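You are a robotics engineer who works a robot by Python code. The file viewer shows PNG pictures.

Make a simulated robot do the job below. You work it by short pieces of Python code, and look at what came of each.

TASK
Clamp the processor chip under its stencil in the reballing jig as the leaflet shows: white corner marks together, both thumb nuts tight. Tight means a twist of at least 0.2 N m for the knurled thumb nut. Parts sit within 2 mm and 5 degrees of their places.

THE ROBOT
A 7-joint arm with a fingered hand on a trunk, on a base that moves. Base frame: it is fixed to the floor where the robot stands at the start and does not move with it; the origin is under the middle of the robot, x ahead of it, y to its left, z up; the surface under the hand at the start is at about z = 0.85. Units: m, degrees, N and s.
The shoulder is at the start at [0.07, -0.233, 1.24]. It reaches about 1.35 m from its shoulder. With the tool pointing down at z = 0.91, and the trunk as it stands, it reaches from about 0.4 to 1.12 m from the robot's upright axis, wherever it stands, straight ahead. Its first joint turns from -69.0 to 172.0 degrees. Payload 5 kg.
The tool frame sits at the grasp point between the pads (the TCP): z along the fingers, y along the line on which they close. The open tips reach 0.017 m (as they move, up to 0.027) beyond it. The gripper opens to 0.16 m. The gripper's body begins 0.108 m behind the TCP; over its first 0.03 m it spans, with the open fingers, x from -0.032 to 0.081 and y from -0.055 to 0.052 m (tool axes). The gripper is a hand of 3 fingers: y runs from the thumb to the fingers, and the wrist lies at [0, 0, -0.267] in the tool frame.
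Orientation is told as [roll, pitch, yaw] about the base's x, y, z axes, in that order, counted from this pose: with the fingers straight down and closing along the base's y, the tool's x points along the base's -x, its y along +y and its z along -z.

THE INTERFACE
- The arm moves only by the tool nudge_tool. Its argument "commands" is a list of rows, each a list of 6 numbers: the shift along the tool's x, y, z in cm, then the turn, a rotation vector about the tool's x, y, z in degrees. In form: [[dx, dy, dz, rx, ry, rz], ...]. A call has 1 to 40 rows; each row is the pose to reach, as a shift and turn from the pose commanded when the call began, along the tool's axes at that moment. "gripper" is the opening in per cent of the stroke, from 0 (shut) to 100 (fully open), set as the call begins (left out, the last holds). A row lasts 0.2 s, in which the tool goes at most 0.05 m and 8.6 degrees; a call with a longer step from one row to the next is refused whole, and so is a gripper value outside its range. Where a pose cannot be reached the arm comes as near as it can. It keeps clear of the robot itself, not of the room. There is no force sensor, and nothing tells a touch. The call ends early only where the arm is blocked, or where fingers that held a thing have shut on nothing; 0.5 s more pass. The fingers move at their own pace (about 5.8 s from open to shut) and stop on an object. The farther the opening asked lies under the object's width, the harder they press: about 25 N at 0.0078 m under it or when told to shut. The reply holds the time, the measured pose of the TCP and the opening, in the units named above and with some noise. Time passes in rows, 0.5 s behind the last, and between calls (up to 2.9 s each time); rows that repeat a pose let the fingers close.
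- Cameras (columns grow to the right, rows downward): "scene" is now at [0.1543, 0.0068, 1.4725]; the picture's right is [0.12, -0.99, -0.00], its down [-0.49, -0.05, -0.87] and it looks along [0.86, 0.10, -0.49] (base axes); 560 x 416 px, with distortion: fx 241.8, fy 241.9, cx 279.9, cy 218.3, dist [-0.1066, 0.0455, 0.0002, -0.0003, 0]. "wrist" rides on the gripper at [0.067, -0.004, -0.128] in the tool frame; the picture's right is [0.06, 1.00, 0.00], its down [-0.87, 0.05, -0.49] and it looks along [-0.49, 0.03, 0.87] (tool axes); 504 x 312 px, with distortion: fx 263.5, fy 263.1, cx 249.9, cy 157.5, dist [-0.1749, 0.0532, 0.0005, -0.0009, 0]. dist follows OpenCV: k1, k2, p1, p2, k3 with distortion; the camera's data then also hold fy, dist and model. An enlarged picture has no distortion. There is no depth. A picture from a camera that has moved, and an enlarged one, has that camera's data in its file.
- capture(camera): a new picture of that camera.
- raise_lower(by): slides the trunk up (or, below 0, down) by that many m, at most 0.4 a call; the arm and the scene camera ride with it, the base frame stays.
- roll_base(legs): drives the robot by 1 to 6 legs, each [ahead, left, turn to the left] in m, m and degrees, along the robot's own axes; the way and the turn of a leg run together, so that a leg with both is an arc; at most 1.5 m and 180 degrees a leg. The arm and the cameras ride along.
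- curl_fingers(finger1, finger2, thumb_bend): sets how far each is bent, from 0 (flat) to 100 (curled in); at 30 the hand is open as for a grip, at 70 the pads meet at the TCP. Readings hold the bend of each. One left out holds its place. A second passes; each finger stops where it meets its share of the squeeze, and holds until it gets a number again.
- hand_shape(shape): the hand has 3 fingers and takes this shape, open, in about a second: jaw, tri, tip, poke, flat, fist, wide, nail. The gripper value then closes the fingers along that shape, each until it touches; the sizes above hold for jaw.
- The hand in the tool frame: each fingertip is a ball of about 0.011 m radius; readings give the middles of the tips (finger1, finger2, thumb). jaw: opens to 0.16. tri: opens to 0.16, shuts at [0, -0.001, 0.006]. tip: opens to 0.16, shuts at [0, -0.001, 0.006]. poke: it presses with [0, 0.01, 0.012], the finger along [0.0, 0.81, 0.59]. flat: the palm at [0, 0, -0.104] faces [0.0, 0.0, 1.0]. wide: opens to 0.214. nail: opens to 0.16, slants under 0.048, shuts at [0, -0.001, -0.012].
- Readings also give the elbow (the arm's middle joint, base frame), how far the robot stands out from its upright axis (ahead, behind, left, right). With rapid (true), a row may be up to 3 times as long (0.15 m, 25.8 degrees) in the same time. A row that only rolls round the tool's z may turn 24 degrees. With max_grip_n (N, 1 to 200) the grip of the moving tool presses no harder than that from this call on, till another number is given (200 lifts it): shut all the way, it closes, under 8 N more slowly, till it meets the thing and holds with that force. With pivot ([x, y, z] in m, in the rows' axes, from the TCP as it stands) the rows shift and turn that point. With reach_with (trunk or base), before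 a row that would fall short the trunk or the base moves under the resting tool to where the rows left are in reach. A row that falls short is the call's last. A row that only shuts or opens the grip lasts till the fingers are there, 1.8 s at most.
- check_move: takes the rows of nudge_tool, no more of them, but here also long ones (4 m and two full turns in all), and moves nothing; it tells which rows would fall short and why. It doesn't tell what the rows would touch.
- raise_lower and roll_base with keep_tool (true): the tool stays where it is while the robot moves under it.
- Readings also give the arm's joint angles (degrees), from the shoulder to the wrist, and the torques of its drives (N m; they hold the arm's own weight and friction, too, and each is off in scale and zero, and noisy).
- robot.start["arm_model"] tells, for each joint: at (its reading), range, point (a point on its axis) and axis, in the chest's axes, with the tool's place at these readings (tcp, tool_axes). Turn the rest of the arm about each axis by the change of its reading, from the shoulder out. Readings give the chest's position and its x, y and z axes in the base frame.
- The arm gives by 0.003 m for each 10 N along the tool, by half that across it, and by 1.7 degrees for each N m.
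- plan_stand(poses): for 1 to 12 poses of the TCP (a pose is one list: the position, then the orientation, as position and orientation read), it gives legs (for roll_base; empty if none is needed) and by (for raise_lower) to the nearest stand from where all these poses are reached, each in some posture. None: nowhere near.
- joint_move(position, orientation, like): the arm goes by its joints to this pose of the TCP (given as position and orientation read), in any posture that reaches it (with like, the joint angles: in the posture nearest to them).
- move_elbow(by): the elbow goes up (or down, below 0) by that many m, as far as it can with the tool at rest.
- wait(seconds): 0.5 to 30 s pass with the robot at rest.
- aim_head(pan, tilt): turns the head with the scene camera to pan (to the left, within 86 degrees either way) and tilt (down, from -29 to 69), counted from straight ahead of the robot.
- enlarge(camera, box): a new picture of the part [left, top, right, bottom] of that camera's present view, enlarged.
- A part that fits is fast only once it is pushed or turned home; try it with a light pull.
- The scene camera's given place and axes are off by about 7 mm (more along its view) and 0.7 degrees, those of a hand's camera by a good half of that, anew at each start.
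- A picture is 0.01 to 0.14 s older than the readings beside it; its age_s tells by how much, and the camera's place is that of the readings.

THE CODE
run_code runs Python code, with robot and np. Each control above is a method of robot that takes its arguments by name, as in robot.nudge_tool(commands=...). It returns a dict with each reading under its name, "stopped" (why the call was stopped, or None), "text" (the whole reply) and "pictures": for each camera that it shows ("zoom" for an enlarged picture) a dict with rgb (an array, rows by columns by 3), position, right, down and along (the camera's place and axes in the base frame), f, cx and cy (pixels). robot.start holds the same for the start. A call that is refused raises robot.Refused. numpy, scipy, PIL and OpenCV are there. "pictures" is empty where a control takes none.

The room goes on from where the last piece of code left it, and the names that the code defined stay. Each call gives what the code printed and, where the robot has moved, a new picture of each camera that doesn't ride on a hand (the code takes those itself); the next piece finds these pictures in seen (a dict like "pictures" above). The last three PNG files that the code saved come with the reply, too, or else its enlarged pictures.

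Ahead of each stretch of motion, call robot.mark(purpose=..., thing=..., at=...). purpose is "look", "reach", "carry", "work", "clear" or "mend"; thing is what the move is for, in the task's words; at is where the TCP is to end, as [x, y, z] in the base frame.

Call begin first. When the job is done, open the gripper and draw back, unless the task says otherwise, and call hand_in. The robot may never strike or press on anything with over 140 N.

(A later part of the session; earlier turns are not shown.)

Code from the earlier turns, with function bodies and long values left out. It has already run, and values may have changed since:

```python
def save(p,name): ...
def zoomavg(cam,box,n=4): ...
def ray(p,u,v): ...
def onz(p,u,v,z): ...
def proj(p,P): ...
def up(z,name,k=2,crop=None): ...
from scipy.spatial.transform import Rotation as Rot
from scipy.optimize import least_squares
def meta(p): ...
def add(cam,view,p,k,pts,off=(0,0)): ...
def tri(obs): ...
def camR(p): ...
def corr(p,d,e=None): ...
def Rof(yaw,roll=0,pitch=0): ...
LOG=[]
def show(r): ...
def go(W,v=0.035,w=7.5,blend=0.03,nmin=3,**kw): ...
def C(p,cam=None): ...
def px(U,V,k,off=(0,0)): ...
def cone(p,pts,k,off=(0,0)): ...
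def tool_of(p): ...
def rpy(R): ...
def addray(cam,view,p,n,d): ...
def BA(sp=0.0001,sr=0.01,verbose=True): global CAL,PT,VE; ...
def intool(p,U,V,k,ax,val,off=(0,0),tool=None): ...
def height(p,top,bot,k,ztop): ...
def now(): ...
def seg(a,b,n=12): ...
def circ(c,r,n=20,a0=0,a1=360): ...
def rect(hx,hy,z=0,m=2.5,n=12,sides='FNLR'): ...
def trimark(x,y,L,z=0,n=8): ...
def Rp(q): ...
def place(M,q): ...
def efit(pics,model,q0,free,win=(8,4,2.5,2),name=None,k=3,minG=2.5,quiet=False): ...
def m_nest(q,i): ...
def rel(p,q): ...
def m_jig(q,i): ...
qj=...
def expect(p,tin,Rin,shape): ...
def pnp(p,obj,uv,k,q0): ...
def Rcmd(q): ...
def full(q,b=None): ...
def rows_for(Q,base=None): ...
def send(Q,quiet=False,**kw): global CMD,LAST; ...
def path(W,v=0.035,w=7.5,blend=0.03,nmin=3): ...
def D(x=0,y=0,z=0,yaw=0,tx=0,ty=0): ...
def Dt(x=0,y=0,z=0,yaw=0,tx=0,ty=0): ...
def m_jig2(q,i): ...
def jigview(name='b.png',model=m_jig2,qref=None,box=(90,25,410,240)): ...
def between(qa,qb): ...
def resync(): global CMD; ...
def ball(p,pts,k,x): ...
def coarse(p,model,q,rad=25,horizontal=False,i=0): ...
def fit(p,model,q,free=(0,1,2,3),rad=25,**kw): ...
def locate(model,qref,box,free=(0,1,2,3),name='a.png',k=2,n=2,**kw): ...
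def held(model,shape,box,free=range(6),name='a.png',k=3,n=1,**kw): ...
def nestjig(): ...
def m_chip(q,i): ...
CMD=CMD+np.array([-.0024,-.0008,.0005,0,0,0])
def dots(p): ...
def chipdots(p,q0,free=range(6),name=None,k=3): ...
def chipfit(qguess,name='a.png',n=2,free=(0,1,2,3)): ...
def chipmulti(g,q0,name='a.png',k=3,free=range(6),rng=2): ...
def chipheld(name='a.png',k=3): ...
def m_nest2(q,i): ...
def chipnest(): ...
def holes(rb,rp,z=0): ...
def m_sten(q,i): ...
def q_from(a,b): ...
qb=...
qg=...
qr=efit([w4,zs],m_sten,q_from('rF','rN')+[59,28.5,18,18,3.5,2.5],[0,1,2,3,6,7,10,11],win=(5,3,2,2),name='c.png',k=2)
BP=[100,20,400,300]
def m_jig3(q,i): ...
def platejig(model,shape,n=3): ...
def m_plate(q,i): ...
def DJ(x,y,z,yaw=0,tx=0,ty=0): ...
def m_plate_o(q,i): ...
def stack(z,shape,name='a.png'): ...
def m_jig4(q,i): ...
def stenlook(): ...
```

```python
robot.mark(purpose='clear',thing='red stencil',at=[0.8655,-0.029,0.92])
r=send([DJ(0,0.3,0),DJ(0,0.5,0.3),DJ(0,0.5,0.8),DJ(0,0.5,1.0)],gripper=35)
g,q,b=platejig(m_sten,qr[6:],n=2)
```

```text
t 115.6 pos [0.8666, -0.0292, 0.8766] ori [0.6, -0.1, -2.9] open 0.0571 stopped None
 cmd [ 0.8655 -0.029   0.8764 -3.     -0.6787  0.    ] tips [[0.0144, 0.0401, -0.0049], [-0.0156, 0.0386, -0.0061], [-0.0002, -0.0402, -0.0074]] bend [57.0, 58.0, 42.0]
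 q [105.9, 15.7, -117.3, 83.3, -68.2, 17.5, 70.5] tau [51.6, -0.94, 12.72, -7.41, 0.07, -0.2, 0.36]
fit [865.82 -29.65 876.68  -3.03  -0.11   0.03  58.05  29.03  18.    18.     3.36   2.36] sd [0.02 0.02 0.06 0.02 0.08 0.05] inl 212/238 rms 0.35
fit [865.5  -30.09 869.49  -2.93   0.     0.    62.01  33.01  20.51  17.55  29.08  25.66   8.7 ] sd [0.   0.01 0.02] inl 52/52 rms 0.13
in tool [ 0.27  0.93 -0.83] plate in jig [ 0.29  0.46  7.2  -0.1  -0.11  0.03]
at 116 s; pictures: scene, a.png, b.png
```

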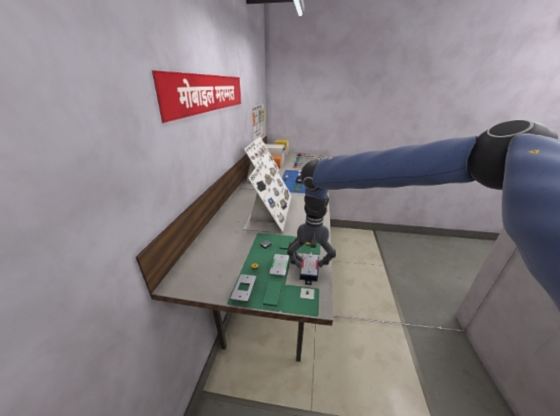

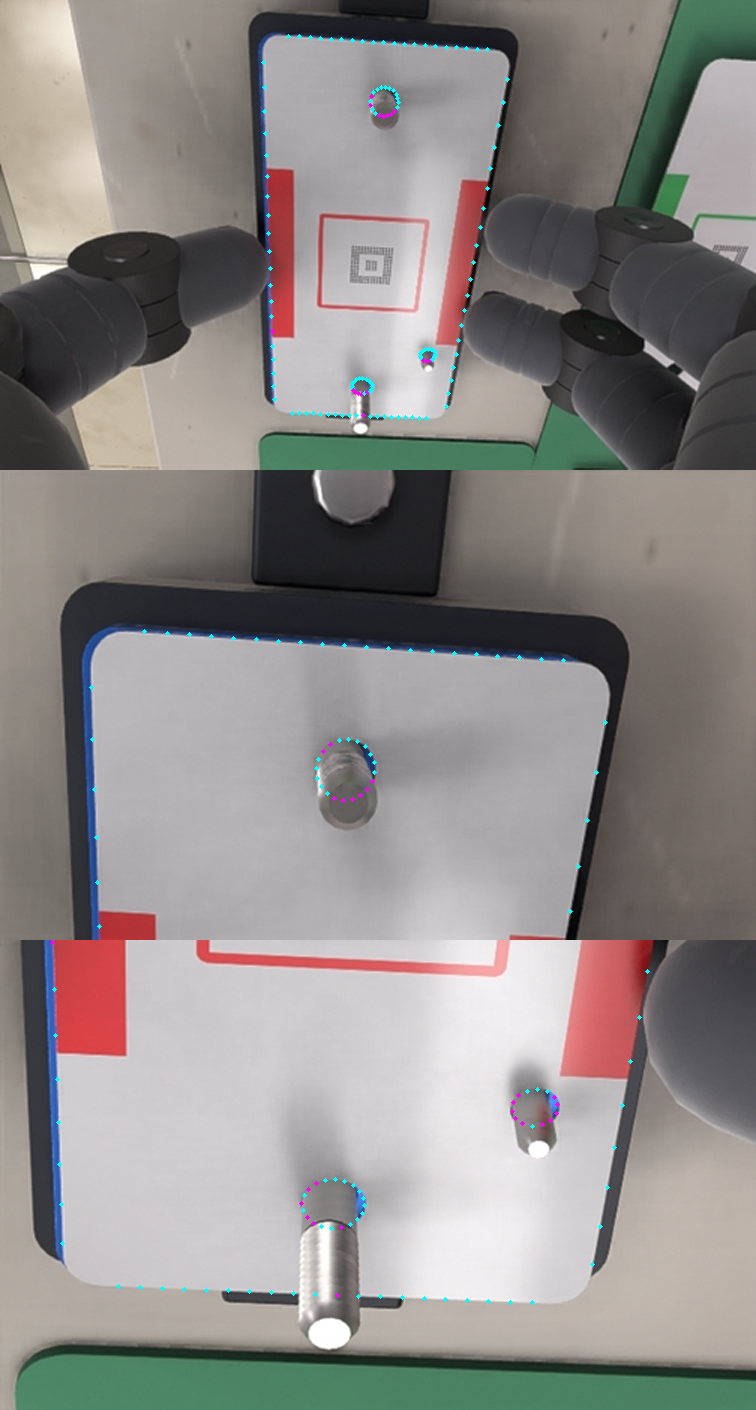

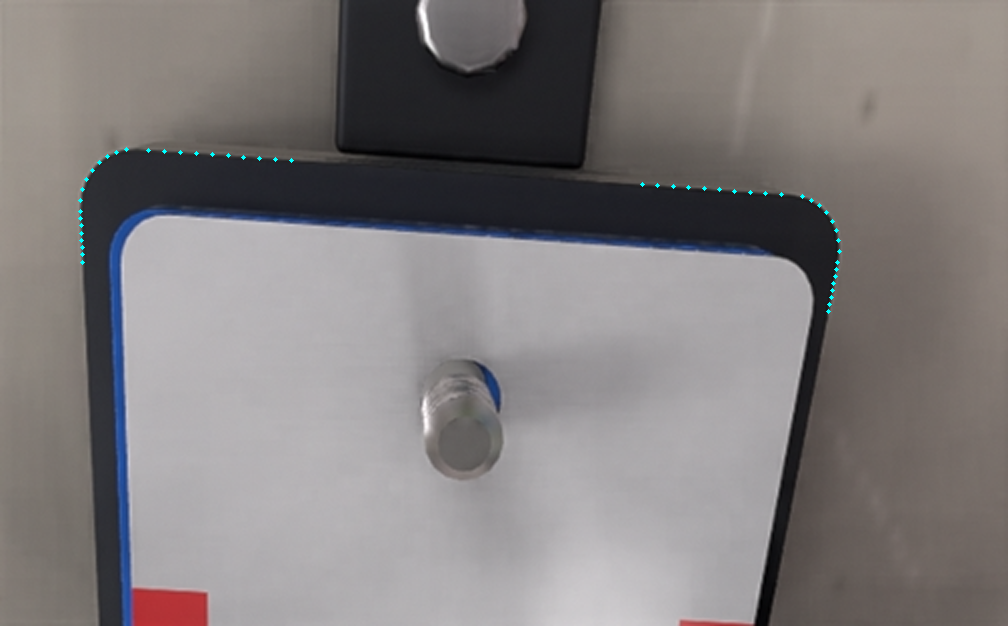

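```python
z=zoomavg('scene',[220,225,330,320],3); up(z,'a.png',2)
z2=zoomavg('scene',[222,268,272,308],3); up(z2,'b.png',2)
print(qg.round(2),qb.round(2),qr.round(2))
W=[D(0,0,45),np.array([0.7315,0.1926,0.94,177.1,0,0]),np.array([0.7315,0.1926,0.895,177.1,0,0])]
Q=path(W); print(len(Q)); print(robot.check_move(commands=rows_for(Q))['text'])
for c,l in LOG[-32:]: print(c.round(4),l['position'],l['opening'],l['time'])
```

```text
[731.49 192.57 867.74 177.1    0.     0.    58.07  28.99  17.95  17.92   3.3    2.37] [726.8   93.82 865.68  -1.44   0.     0.    58.01  28.93  20.8   17.76   3.35   2.36] [1023.6    76.21  860.49  -12.03    0.      0.     58.05   29.03   18.     18.      3.36    2.36]
30
every row is in reach
fingertips at the last pose, as now bent (base frame): [[0.745, 0.151, 0.9], [0.715, 0.153, 0.901], [0.734, 0.232, 0.902]]
[ 0.859  -0.0298  0.8746  3.25    0.      0.    ] [0.8605, -0.0308, 0.8757] 0.0018 68.6
[ 0.859  -0.03    0.8746  3.25    0.      0.    ] [0.8587, -0.031, 0.8742] 0.0188 70.1
[ 0.7268  0.0938  0.88   -1.44    0.      0.    ] [0.7261, 0.0937, 0.8814] 0.0587 72.7
[ 0.7277  0.093   0.8605 -1.44    0.      0.    ] [0.7277, 0.0938, 0.8628] 0.0548 73.9
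[ 0.7277  0.093   0.861  -1.44    0.      0.    ] [0.7277, 0.0936, 0.8623] 0.0546 75.1
[ 0.7277  0.093   0.8625 -1.44    0.      0.    ] [0.7276, 0.0932, 0.8634] 0.0546 76.2
[ 0.7277  0.093   0.8655 -1.44    0.      0.    ] [0.7282, 0.0911, 0.8666] 0.0536 77.5
[ 0.7277  0.093   0.8641 -1.44    0.      0.    ] [0.7285, 0.0911, 0.865] 0.0507 78.6
[ 0.7277  0.093   0.8691 -1.44    0.      0.    ] [0.729, 0.0933, 0.8686] 0.0503 79.9
[ 0.8674 -0.0309  0.903  -2.85   -1.4     0.    ] [0.8698, -0.0316, 0.904] 0.0505 84.5
[ 0.8654 -0.0301  0.9007 -2.85   -1.4     0.    ] [0.868, -0.0325, 0.9021] 0.0505 85.4
[ 0.8659 -0.0297  0.8993 -2.85   -1.4     0.    ] [0.8663, -0.0321, 0.8997] 0.0505 86.5
[ 0.8659 -0.0297  0.8948 -2.85   -1.4     0.    ] [0.8678, -0.0299, 0.8941] 0.0505 87.5
[ 0.8667 -0.0301  0.882  -2.85   -1.4     0.    ] [0.8681, -0.0305, 0.8832] 0.0505 89.0
[ 0.8667 -0.0301  0.8734 -2.85   -1.4     0.    ] [0.8686, -0.0314, 0.8751] 0.0505 90.2
[ 0.8667 -0.0301  0.8834 -2.85   -1.4     0.    ] [0.8671, -0.0296, 0.8839] 0.0529 91.5
[  1.0236   0.0762   0.873  -12.       0.       0.    ] [1.0236, 0.0763, 0.8735] 0.0531 94.6
[  1.0233   0.0773   0.8578 -12.3      0.       0.    ] [1.0237, 0.0748, 0.8589] 0.0531 95.9
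[  1.0233   0.0773   0.856  -12.3      0.       0.    ] [1.0239, 0.0766, 0.8566] 0.0531 96.5
[  1.0233   0.0773   0.856  -12.3      0.       0.    ] [1.0239, 0.0766, 0.857] 0.0525 97.5
[  1.0233   0.0773   0.8576 -12.3      0.       0.    ] [1.0244, 0.0761, 0.8577] 0.0514 99.0
[  1.0233   0.0773   0.8583 -12.3      0.       0.    ] [1.026, 0.076, 0.8593] 0.0434 100.7
[  1.0233   0.0773   0.8643 -12.3      0.       0.    ] [1.0238, 0.076, 0.8651] 0.0424 101.8
[ 0.8652 -0.0284  0.8966 -3.     -0.6787  0.    ] [0.867, -0.0293, 0.896] 0.0421 106.8
[ 0.8645 -0.0287  0.8954 -3.     -0.6787  0.    ] [0.8649, -0.0295, 0.8972] 0.0421 107.7
[ 0.8645 -0.0287  0.8894 -3.     -0.6787  0.    ] [0.8658, -0.0298, 0.8936] 0.0421 108.7
[ 0.865  -0.0288  0.892  -3.     -0.6787  0.    ] [0.8656, -0.0299, 0.8938] 0.0421 109.4
[ 0.8652 -0.0288  0.8938 -3.     -0.6787  0.    ] [0.8659, -0.0297, 0.8948] 0.042 110.3
[ 0.8655 -0.0286  0.8896 -3.     -0.6787  0.    ] [0.8669, -0.029, 0.8912] 0.0419 111.4
[ 0.8655 -0.029   0.8813 -3.     -0.6787  0.    ] [0.8656, -0.0285, 0.8817] 0.0414 112.7
[ 0.8655 -0.0295  0.8754 -3.     -0.6787  0.    ] [0.8658, -0.0303, 0.8765] 0.0423 113.9
[ 0.8655 -0.029   0.8764 -3.     -0.6787  0.    ] [0.8666, -0.0292, 0.8766] 0.0571 115.6
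at 116 s; pictures: scene, a.png, b.png
```

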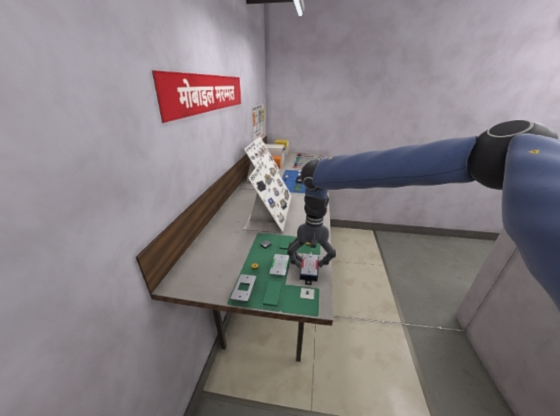

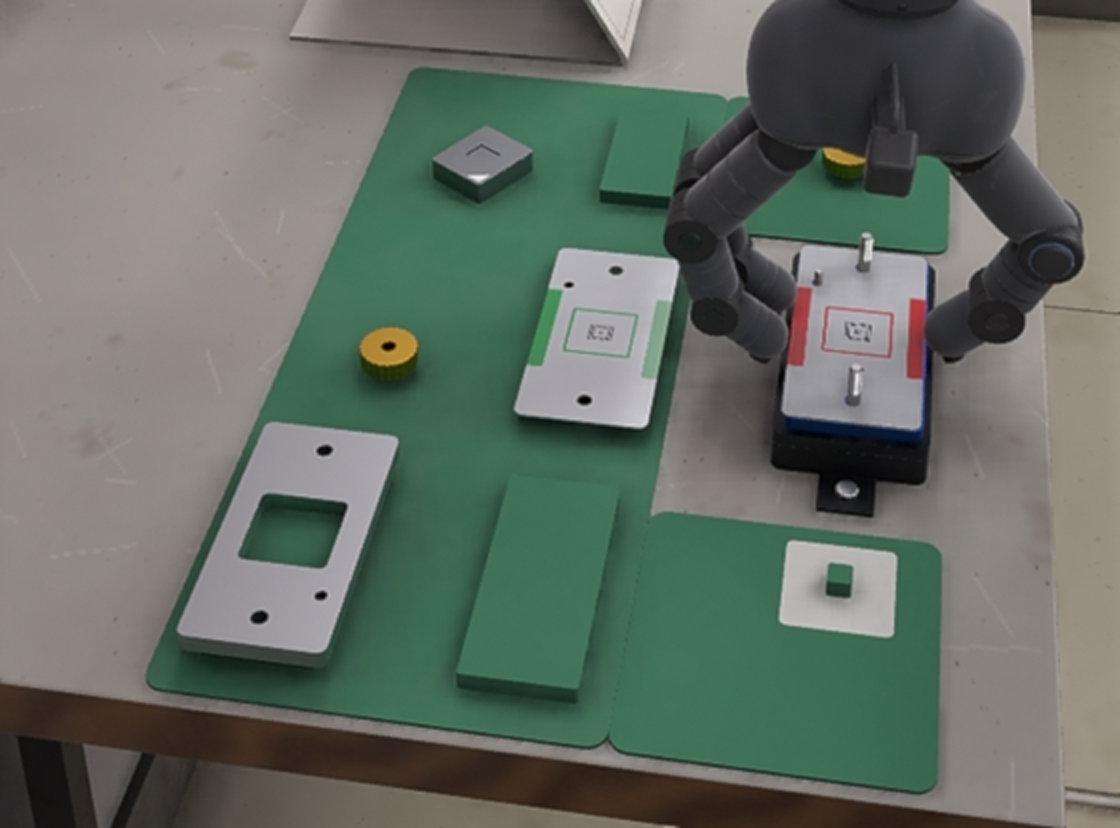

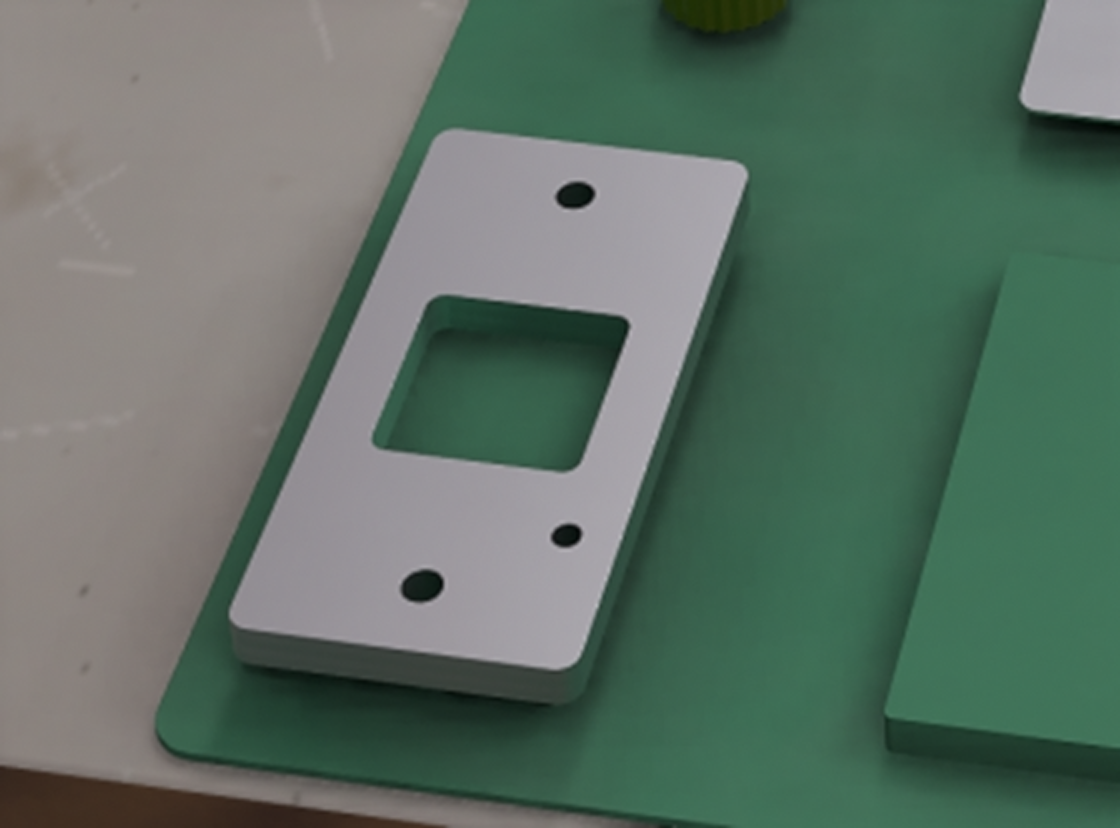

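```python
robot.mark(purpose='reach',thing='grey top plate',at=[0.7315,0.1926,0.866])
W=[D(0,0,52),np.array([0.7315,0.1926,0.925,177.1,0,0]),np.array([0.7315,0.1926,0.881,177.1,0,0])]
r=go(W,blend=0.022,w=8.2)
g,q,Tt=locate(m_plate,qg,BP)
```

```text
t 121.7 pos [0.732, 0.1926, 0.8824] ori [0.2, -0.2, 176.9] open 0.0565 stopped None
 cmd [  0.7315   0.1926   0.881  177.1      0.       0.    ] tips [[0.015, 0.0386, -0.0051], [-0.0156, 0.0386, -0.0061], [-0.0002, -0.0402, -0.0074]] bend [58.0, 58.0, 42.0]
 q [117.6, -5.8, -128.1, 91.8, -48.4, 26.1, -78.9] tau [45.78, 12.05, 9.96, -11.18, 0.17, -0.16, 0.47]
fit [732.4  193.21 868.02 177.06   0.     0.    58.07  28.99  17.95  17.92   3.3    2.37] sd [0.03 0.02 0.06 0.03] inl 162/162 rms 0.18
true tcp [0.7317 0.1925 0.8814] rpy [  0.21  -0.22 176.91] true-cmd [ 0.2 -0.1  0.4] part in tool [-0.12 -0.07 13.66]
at 122 s; pictures: scene, a.png
```

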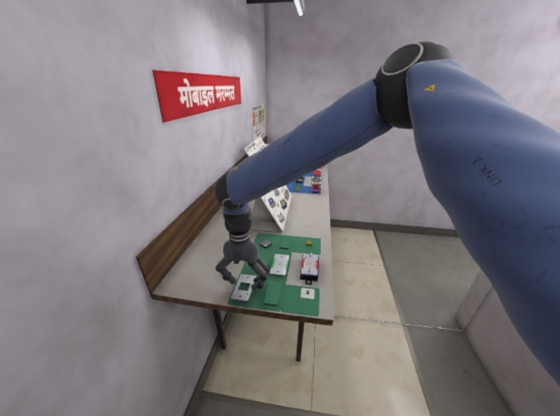

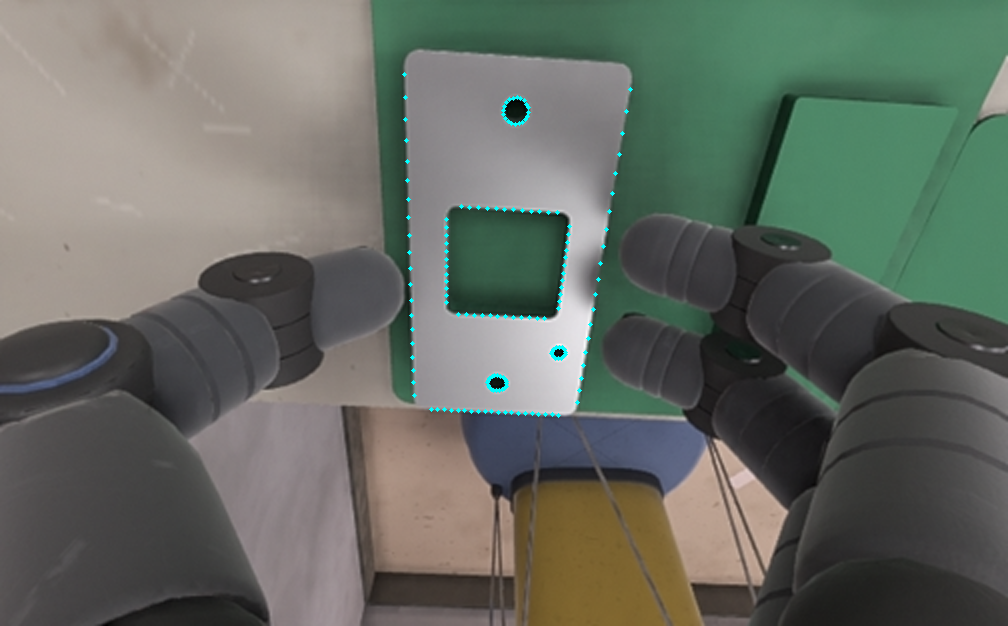

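```python
r=send([D(0,0,-5),D(0,0,-11),D(0,0,-15),D(0,0,-16.4)],gripper=33.3)
g,q,Tt=locate(m_plate,qg,BP,name=None)
t=rel(g,q)[0]
if -3.6<t[2]<-1.6:
    r=send([CMD.copy()]*4,gripper=0,max_grip_n=20)
    g,q,Tt=locate(m_plate,qg,BP,free=range(6))
```

```text
t 122.9 pos [0.7338, 0.1913, 0.8645] ori [0.1, -0.1, 176.9] open 0.0531 stopped None
 cmd [  0.7315   0.1926   0.8646 177.1      0.       0.    ] tips [[0.0149, 0.037, -0.0081], [-0.0147, 0.0364, -0.0075], [0.0, -0.0387, -0.0088]] bend [60.0, 59.0, 42.0]
 q [116.2, -6.0, -128.7, 91.5, -48.0, 24.9, -79.0] tau [44.78, 10.41, 9.5, -10.04, -0.19, -0.06, 0.47]
fit [731.64 190.99 868.21 177.05   0.     0.    58.07  28.99  17.95  17.92   3.3    2.37] sd [0.03 0.01 0.05 0.03] inl 160/160 rms 0.18
true tcp [0.7323 0.1919 0.8639] rpy [  0.13  -0.28 176.92] true-cmd [ 0.8 -0.7 -0.7] part in tool [-0.86 -0.59 -3.87]
at 123 s; pictures: scene, 695_zoom.png, 696_zoom.png
```

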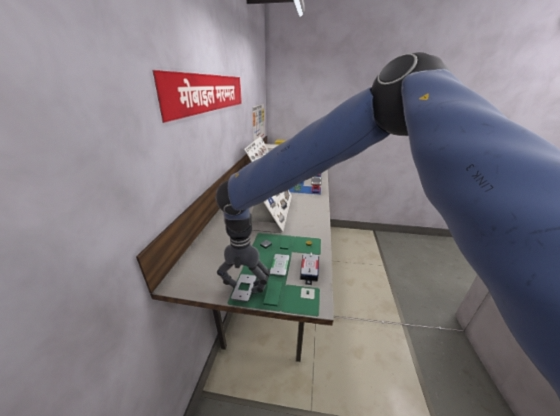

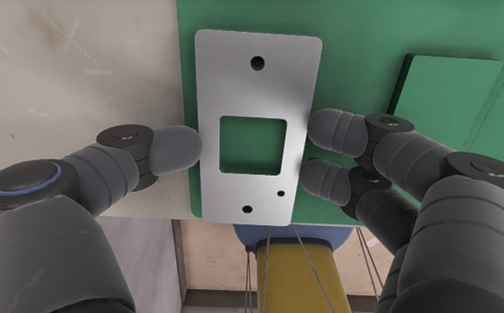

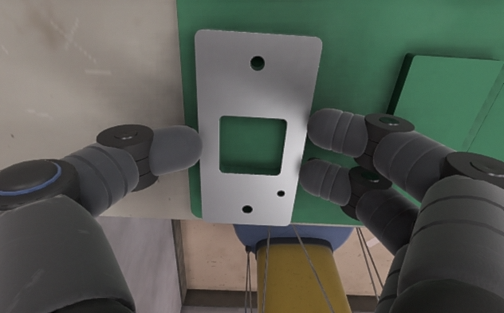

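```python
r=send([D(0,0,1.5)]*6,gripper=0,max_grip_n=20)
g,q,Tt=locate(m_plate,qg,BP,free=range(6))
```

```text
t 124.5 pos [0.7323, 0.191, 0.8654] ori [0.1, -0.1, 176.9] open 0.0481 stopped None
 cmd [  0.7315   0.1926   0.8661 177.1      0.       0.    ] tips [[0.0154, 0.034, -0.0117], [-0.0153, 0.0339, -0.0116], [-0.0002, -0.0361, -0.0125]] bend [62.0, 62.0, 46.0]
 q [116.3, -6.0, -128.7, 91.5, -48.0, 25.0, -79.0] tau [45.61, 10.79, 9.6, -11.84, -0.08, -0.22, 0.43]
fit [733.02 191.53 868.37 176.88   1.1    0.16  58.07  28.99  17.95  17.92   3.3    2.37] sd [0.02 0.01 0.05 0.02 0.1  0.04] inl 153/155 rms 0.14
true tcp [0.7319 0.192  0.8641] rpy [  0.16  -0.14 176.85] true-cmd [ 0.4 -0.6 -2. ] part in tool [-0.48 -0.55 -3.6 ]
at 124 s; pictures: scene, a.png
```

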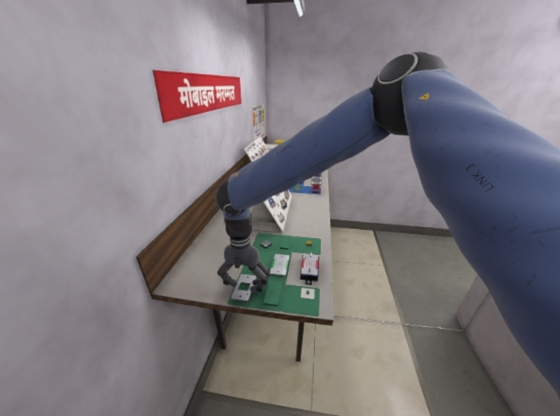

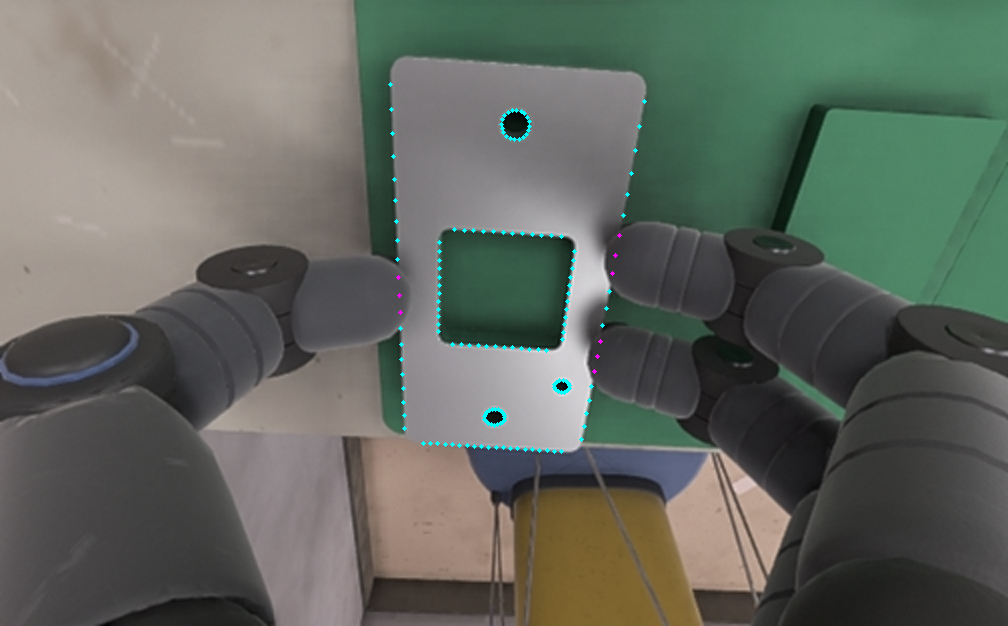

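```python
tin,Rin=rel(g,q)
robot.mark(purpose='carry',thing='grey top plate',at=[0.8652,-0.029,0.882])
r=send([D(0,0,1),D(0,0,3),D(0,0,5.5)])
g,q=held(m_plate,qg[6:],[130,25,380,245],n=2,k=2)
```

```text
t 125.6 pos [0.7323, 0.1918, 0.8717] ori [0.2, -0.1, 176.9] open 0.0479 stopped None
 cmd [  0.7315   0.1926   0.8716 177.1      0.       0.    ] tips [[0.0153, 0.0333, -0.0118], [-0.0153, 0.0339, -0.0116], [0.0001, -0.0374, -0.011]] bend [63.0, 63.0, 46.0]
 q [116.7, -5.9, -128.4, 91.6, -48.3, 25.3, -79.0] tau [46.07, 10.83, 9.93, -11.93, 0.11, 0.02, 0.33]
fit [731.41 193.01 873.41 176.86   1.81   0.12  58.07  28.99  17.95  17.92   3.3    2.37] sd [0.02 0.01 0.03 0.01 0.06 0.03] inl 155/155 rms 0.12
in tool [-0.45 -0.9  -3.55]
at 126 s; pictures: scene, a.png
```

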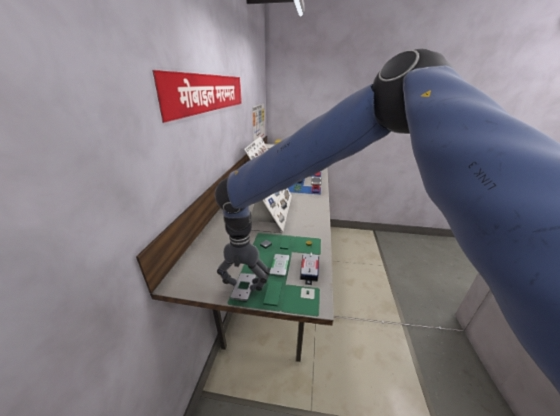

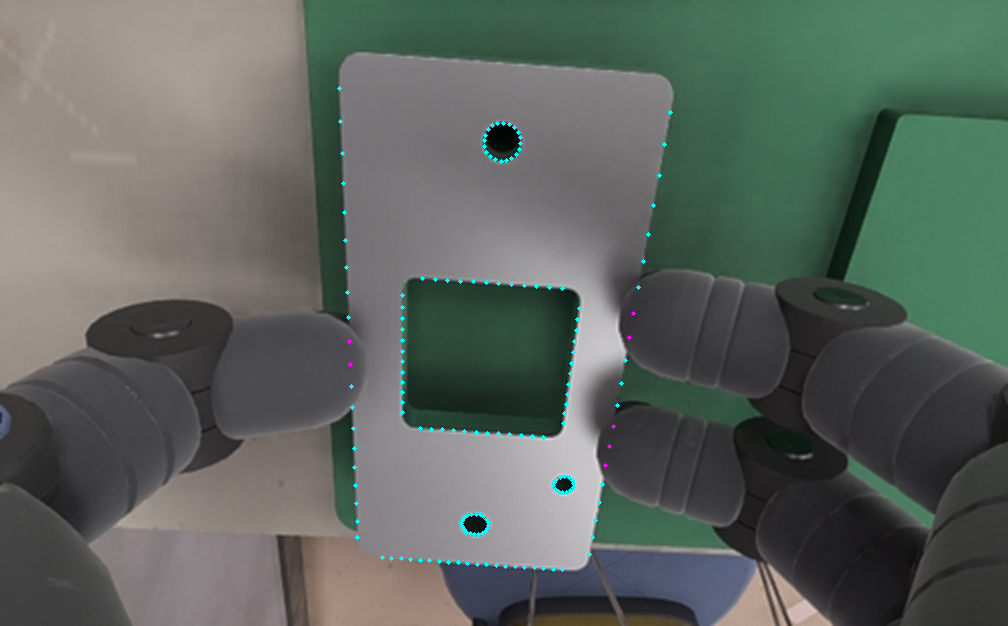

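```python
tin,Rin=rel(g,q)
def level(Rin,Rw,c0):
    f=lambda a: Rot.from_matrix(Rw.T@Rcmd(np.r_[0,0,0,a])@Rin).as_rotvec()
    return least_squares(f,c0).x
a=level(Rin,Rp(qj),[-3,0,0]); print(a)
Rt=Rcmd(np.r_[0,0,0,a]); P=np.array([0.8649,-0.0285,0.9068])-Rt@tin/1000; print(P)
W=[D(0,0,45),np.r_[P[0],P[1],0.917,a],np.r_[P,a]]
Q=path(W,v=0.0165,w=7,blend=0.012); print(len(Q)); print(np.abs(np.diff(Q,axis=0)).max(0))
if len(Q)<=40 and abs(a[1])<2.5:
    r=send(Q)
    g,q,b=platejig(m_plate,qg[6:],n=2)
```

```text
[-2.94950983  1.65080363 -0.32894004]
[ 0.86451472 -0.02768638  0.90322257]
36
[0.00431342 0.00714348 0.01609535 5.83867066 0.05353249 0.01066691]
t 133.3 pos [0.8661, -0.0282, 0.9035] ori [-1.7, -0.2, -2.6] open 0.0475 stopped None
 cmd [ 0.8645 -0.0277  0.9032 -2.9495  1.6508 -0.3289] tips [[0.0145, 0.0316, -0.0132], [-0.0144, 0.0314, -0.0121], [0.0003, -0.038, -0.0104]] bend [64.0, 64.0, 47.0]
 q [108.5, 13.9, -118.6, 83.0, -69.9, 19.6, 70.7] tau [52.5, 1.04, 13.0, -8.36, 0.03, -0.21, 0.43]
fit [866.18 -30.15 906.26  -2.6    2.27   0.47  58.07  28.99  17.95  17.92   3.3    2.37] sd [0.04 0.01 0.07 0.02 0.06 0.05] inl 234/270 rms 0.31
fit [865.68 -29.26 869.88  -2.93   0.     0.    62.01  33.01  20.51  17.55  29.08  25.66   8.7 ] sd [0.01 0.01 0.05] inl 48/49 rms 0.18
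in tool [-0.58 -2.39 -2.89] plate in jig [ 0.54 -0.86 36.39  0.33  2.27  0.47]
at 133 s; pictures: scene, a.png, b.png
```

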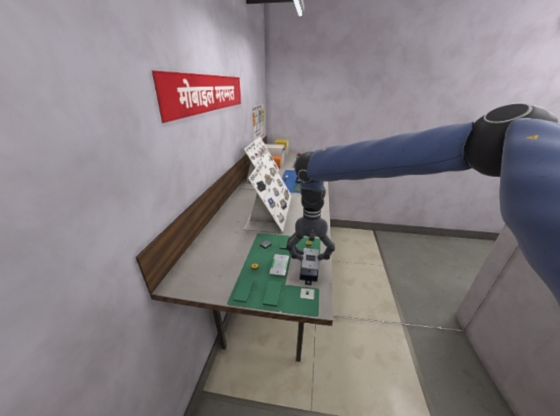

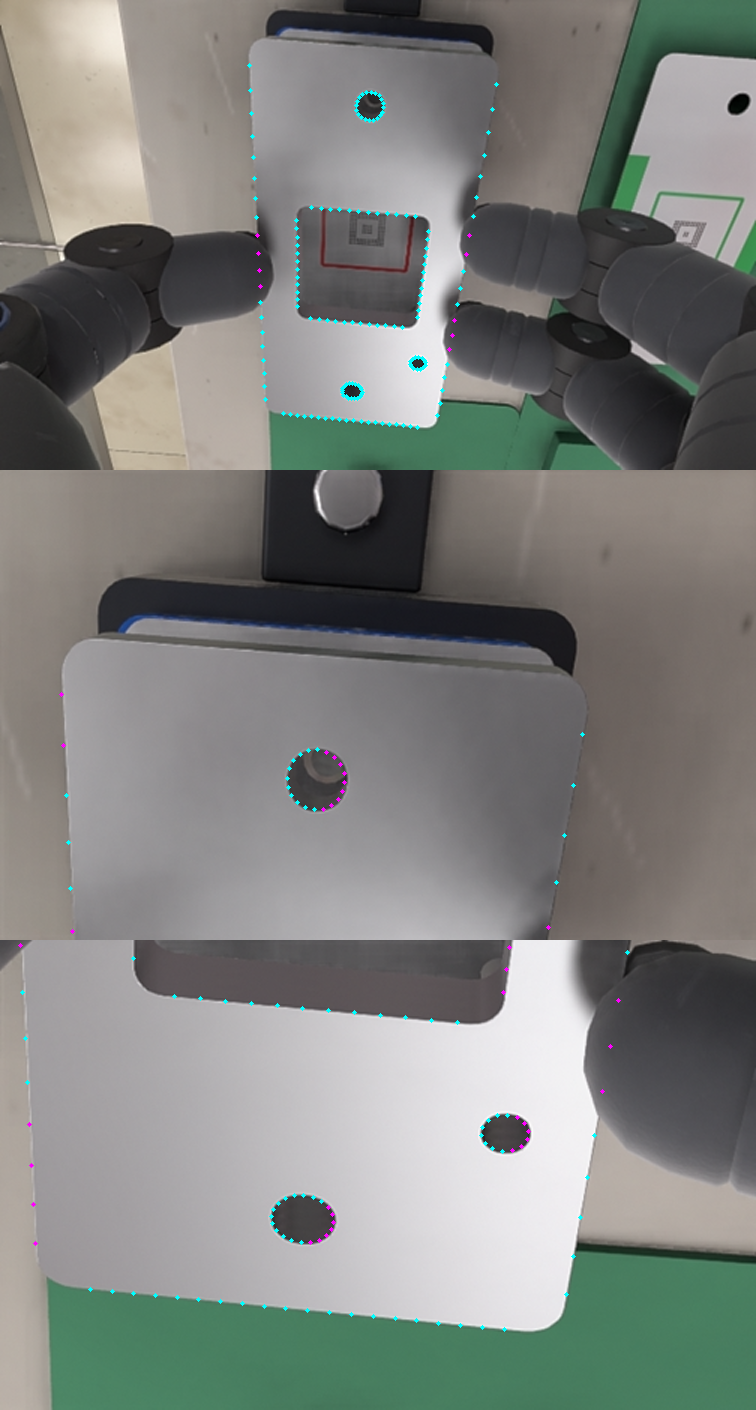

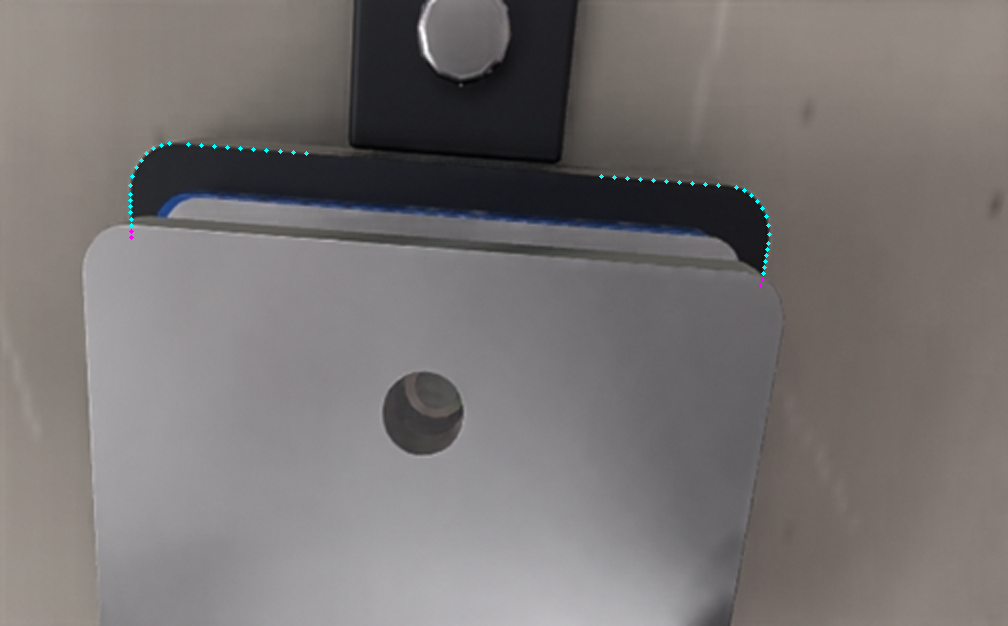

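```python
def correct(b,z,gain=1.0):
    """command that brings the held plate (pose b in jig) to the centre at height z"""
    Rb=Rot.from_euler('xyz',[b[4],b[5],b[3]],degrees=True).as_matrix(); J=Rp(qj)
    Rn=J@Rb.T@J.T@Rcmd(CMD)
    a=least_squares(lambda a: Rot.from_matrix(Rn.T@Rcmd(np.r_[0,0,0,a])).as_rotvec(),CMD[3:]).x
    P=CMD[:3]+Rcmd(CMD)@tin/1000+J@np.array([-b[0]*gain,-b[1]*gain,z-b[2]])/1000-Rn@tin/1000
    return np.r_[P,a]
tin,Rin=rel(g,q)
T_=correct(b,35.2,0.85); print(T_)
r=send([(CMD+T_)/2,T_])
g,q,b=platejig(m_plate,qg[6:],n=2)
```

```text
[ 0.86412402 -0.02705048  0.90194354 -3.24428541  3.92129661 -0.81410573]
t 134.0 pos [0.8659, -0.0285, 0.903] ori [-4.0, -0.8, -3.3] open 0.0475 stopped None
 cmd [ 0.8641 -0.0271  0.9019 -3.2443  3.9213 -0.8141] tips [[0.0145, 0.0316, -0.0132], [-0.0144, 0.0314, -0.0121], [0.0003, -0.038, -0.0104]] bend [64.0, 64.0, 47.0]
 q [108.7, 12.5, -119.3, 82.6, -71.2, 18.9, 71.5] tau [51.96, 1.21, 12.43, -9.16, -0.26, -0.06, 0.38]
fit [866.37 -31.31 905.79  -3.1   -0.09  -0.17  58.07  28.99  17.95  17.92   3.3    2.37] sd [0.04 0.01 0.07 0.02 0.06 0.05] inl 230/268 rms 0.30
fit [866.25 -30.22 869.54  -2.93   0.     0.    62.01  33.01  20.51  17.55  29.08  25.66   8.7 ] sd [0.   0.01 0.03] inl 48/49 rms 0.11
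in tool [-0.57 -2.39 -2.97] plate in jig [ 0.18 -1.07 36.25 -0.17 -0.09 -0.17]
at 134 s; pictures: scene, a.png, b.png
```

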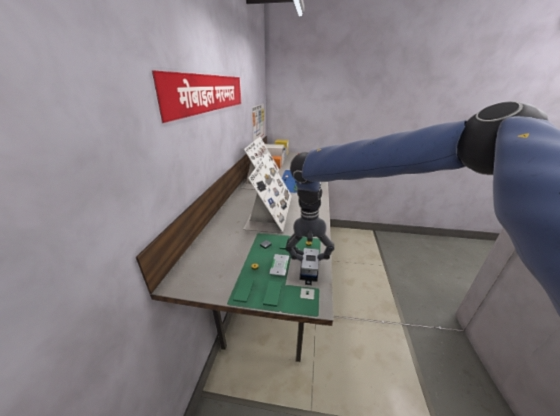

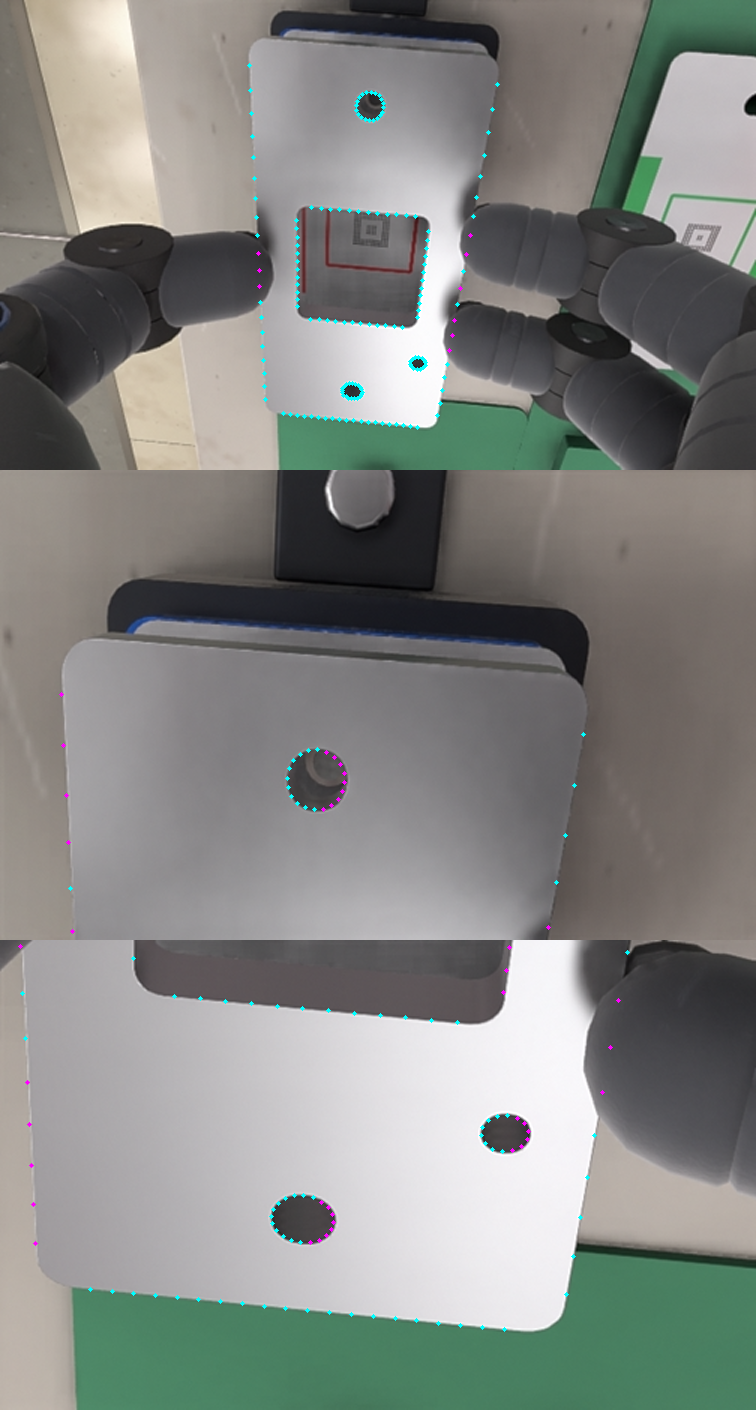

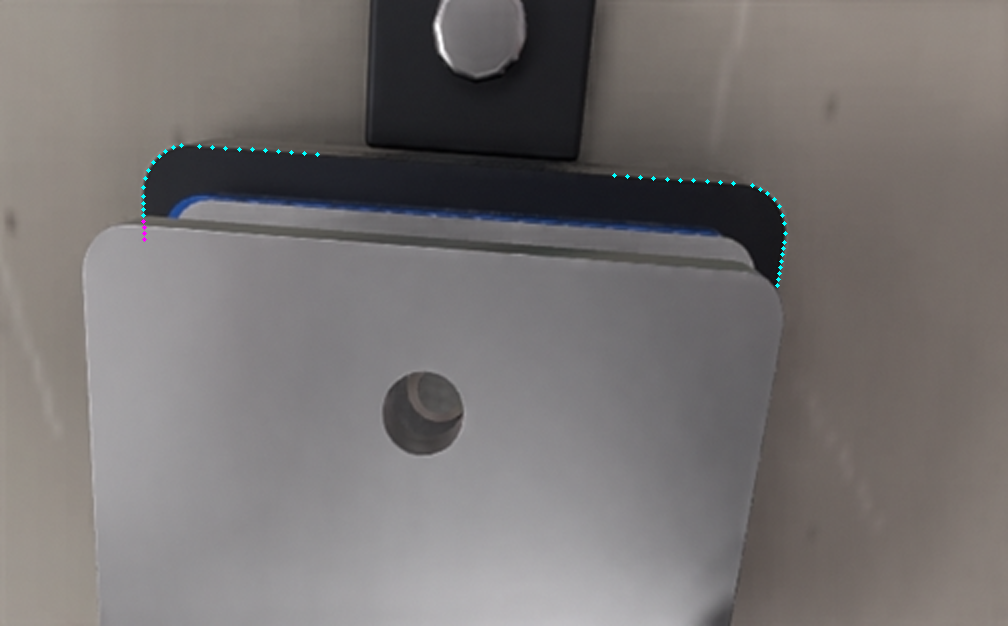

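```python
r=send([DJ(0,0.3,-0.6,0.1),DJ(0,0.5,-1.2,0.15)])
g,q,b=platejig(m_plate,qg[6:],n=2)
```

```text
t 134.7 pos [0.8653, -0.0263, 0.9017] ori [-4.0, -0.8, -3.3] open 0.0475 stopped None
 cmd [ 0.8641 -0.0266  0.9007 -3.0943  3.9213 -0.8141] tips [[0.0145, 0.0316, -0.0132], [-0.0144, 0.0314, -0.0121], [0.0003, -0.038, -0.0104]] bend [64.0, 64.0, 47.0]
 q [108.6, 12.4, -119.3, 82.6, -71.1, 18.8, 71.6] tau [52.41, 1.49, 12.55, -8.55, -0.17, -0.29, 0.46]
fit [866.43 -29.57 903.52  -3.03  -0.06  -0.11  58.07  28.99  17.95  17.92   3.3    2.37] sd [0.04 0.01 0.06 0.02 0.06 0.05] inl 230/268 rms 0.30
fit [866.51 -29.39 869.    -2.93   0.     0.    62.01  33.01  20.51  17.55  29.08  25.66   8.7 ] sd [0.01 0.01 0.06] inl 47/48 rms 0.18
in tool [-0.55 -2.39 -2.98] plate in jig [-0.06 -0.18 34.51 -0.1  -0.06 -0.11]
at 135 s; pictures: scene, a.png, b.png
```

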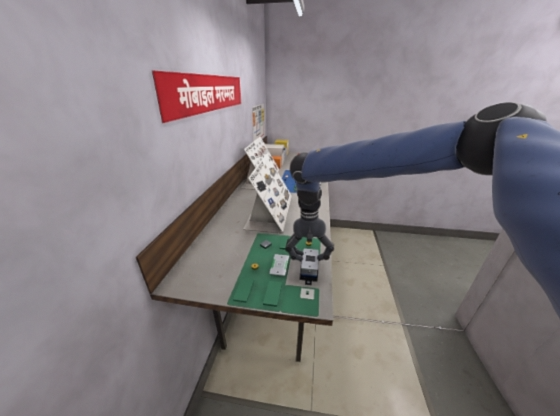

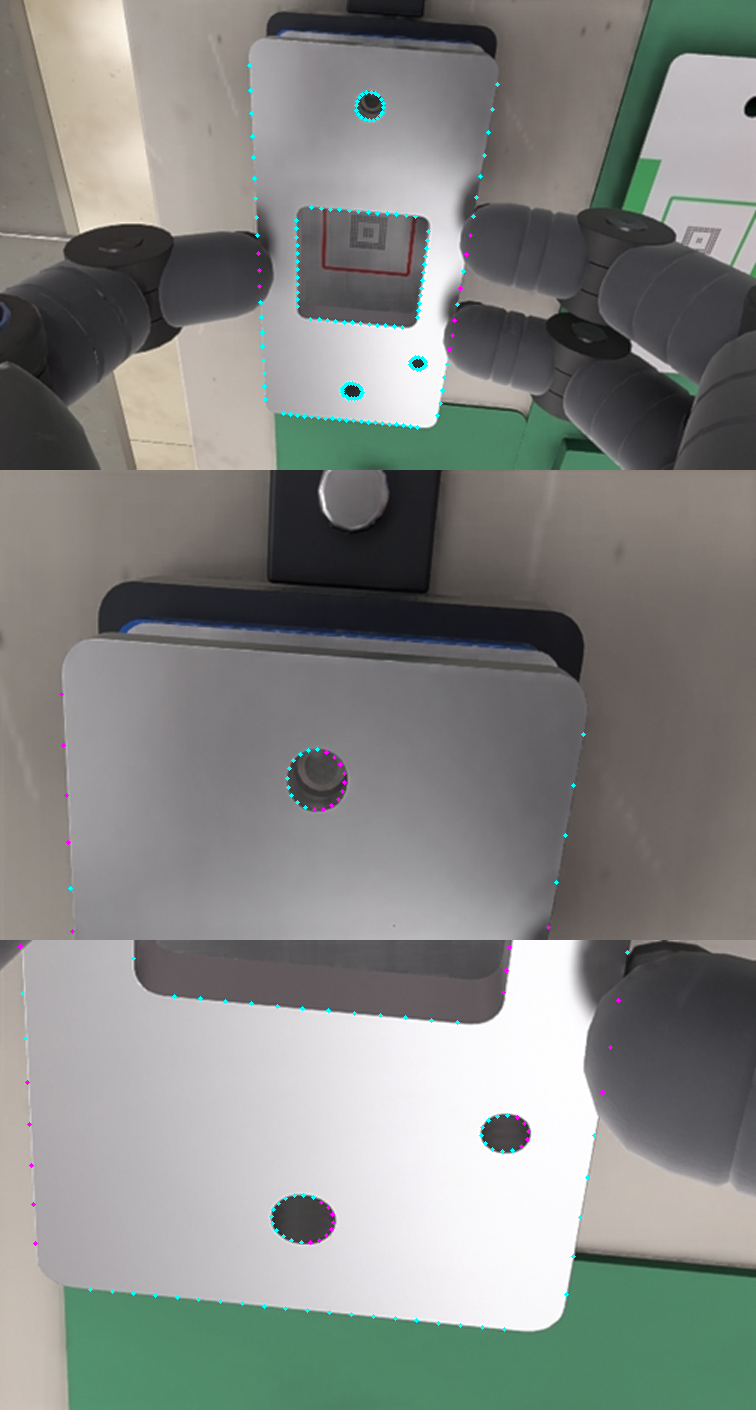

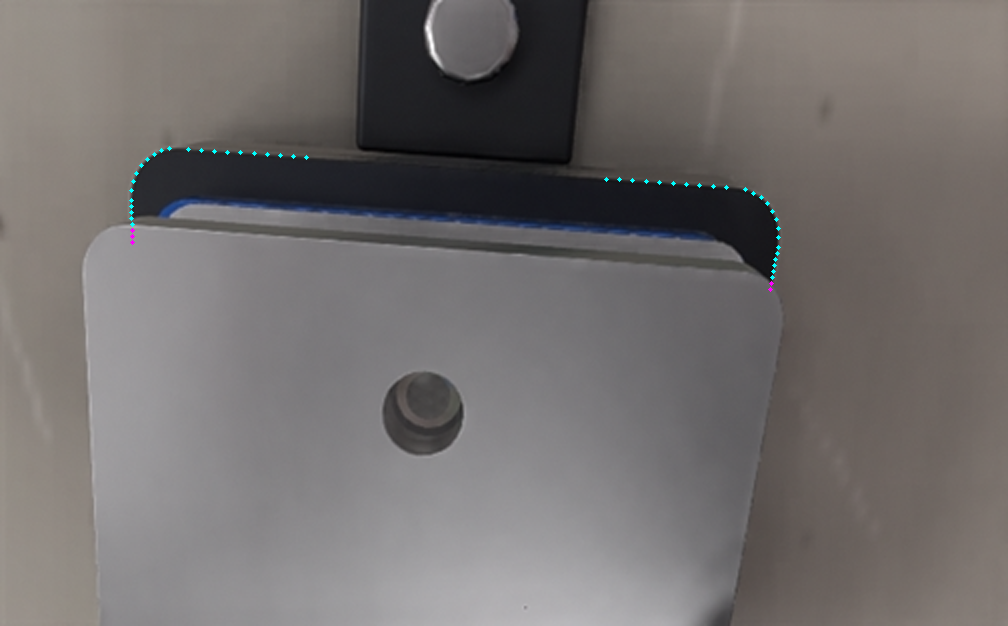

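```python
r=send([D(0,0,-1.2),D(0,0,-2.8),D(0,0,-4.2)])
g,q,b=platejig(m_plate,qg[6:],n=2)
if b[2]<31.3 and r['joint torques'][0]>50.3:
    r=send([D(0,0,-2),D(0,0,-5),D(0,0,-8),D(0,0,-10),D(0,0,-11.5)])
    g,q,b=platejig(m_plate,qg[6:],n=2)
```

```text
t 135.8 pos [0.8642, -0.0265, 0.8971] ori [-4.0, -0.8, -3.3] open 0.0475 stopped None
 cmd [ 0.8641 -0.0266  0.8965 -3.0943  3.9213 -0.8141] tips [[0.0145, 0.0316, -0.0132], [-0.0144, 0.0314, -0.0121], [0.0003, -0.038, -0.0104]] bend [64.0, 64.0, 47.0]
 q [108.3, 12.5, -119.3, 82.7, -71.0, 18.4, 71.7] tau [52.25, -0.08, 12.35, -8.8, -0.21, -0.08, 0.37]
fit [864.68 -29.75 899.03  -3.17  -0.09   0.    58.07  28.99  17.95  17.92   3.3    2.37] sd [0.03 0.01 0.06 0.02 0.06 0.04] inl 236/268 rms 0.30
fit [865.36 -29.12 869.29  -2.93   0.     0.    62.01  33.01  20.51  17.55  29.08  25.66   8.7 ] sd [0.01 0.01 0.04] inl 46/47 rms 0.16
in tool [-0.55 -2.38 -2.98] plate in jig [-0.65 -0.66 29.74 -0.24 -0.09  0.  ]
t 137.0 pos [0.866, -0.027, 0.8844] ori [-4.1, -0.8, -3.2] open 0.0475 stopped None
 cmd [ 0.8641 -0.0266  0.885  -3.0943  3.9213 -0.8141] tips [[0.0145, 0.0316, -0.0132], [-0.0144, 0.0314, -0.0121], [0.0003, -0.038, -0.0104]] bend [64.0, 64.0, 47.0]
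 q [107.5, 12.4, -119.4, 82.4, -70.6, 17.8, 71.7] tau [52.2, 0.6, 12.78, -8.02, -0.1, -0.22, 0.43]
fit [866.   -28.04 888.03  -3.08  -0.3   -0.07  58.07  28.99  17.95  17.92   3.3    2.37] sd [0.03 0.02 0.06 0.02 0.07 0.05] inl 231/259 rms 0.34
fit [866.46 -28.12 870.07  -2.93   0.     0.    62.01  33.01  20.51  17.55  29.08  25.66   8.7 ] sd [0.01 0.01 0.05] inl 49/52 rms 0.20
in tool [-0.49 -2.32 -3.02] plate in jig [-0.46  0.05 17.96 -0.15 -0.3  -0.07]
at 137 s; pictures: scene, a.png, b.png
```

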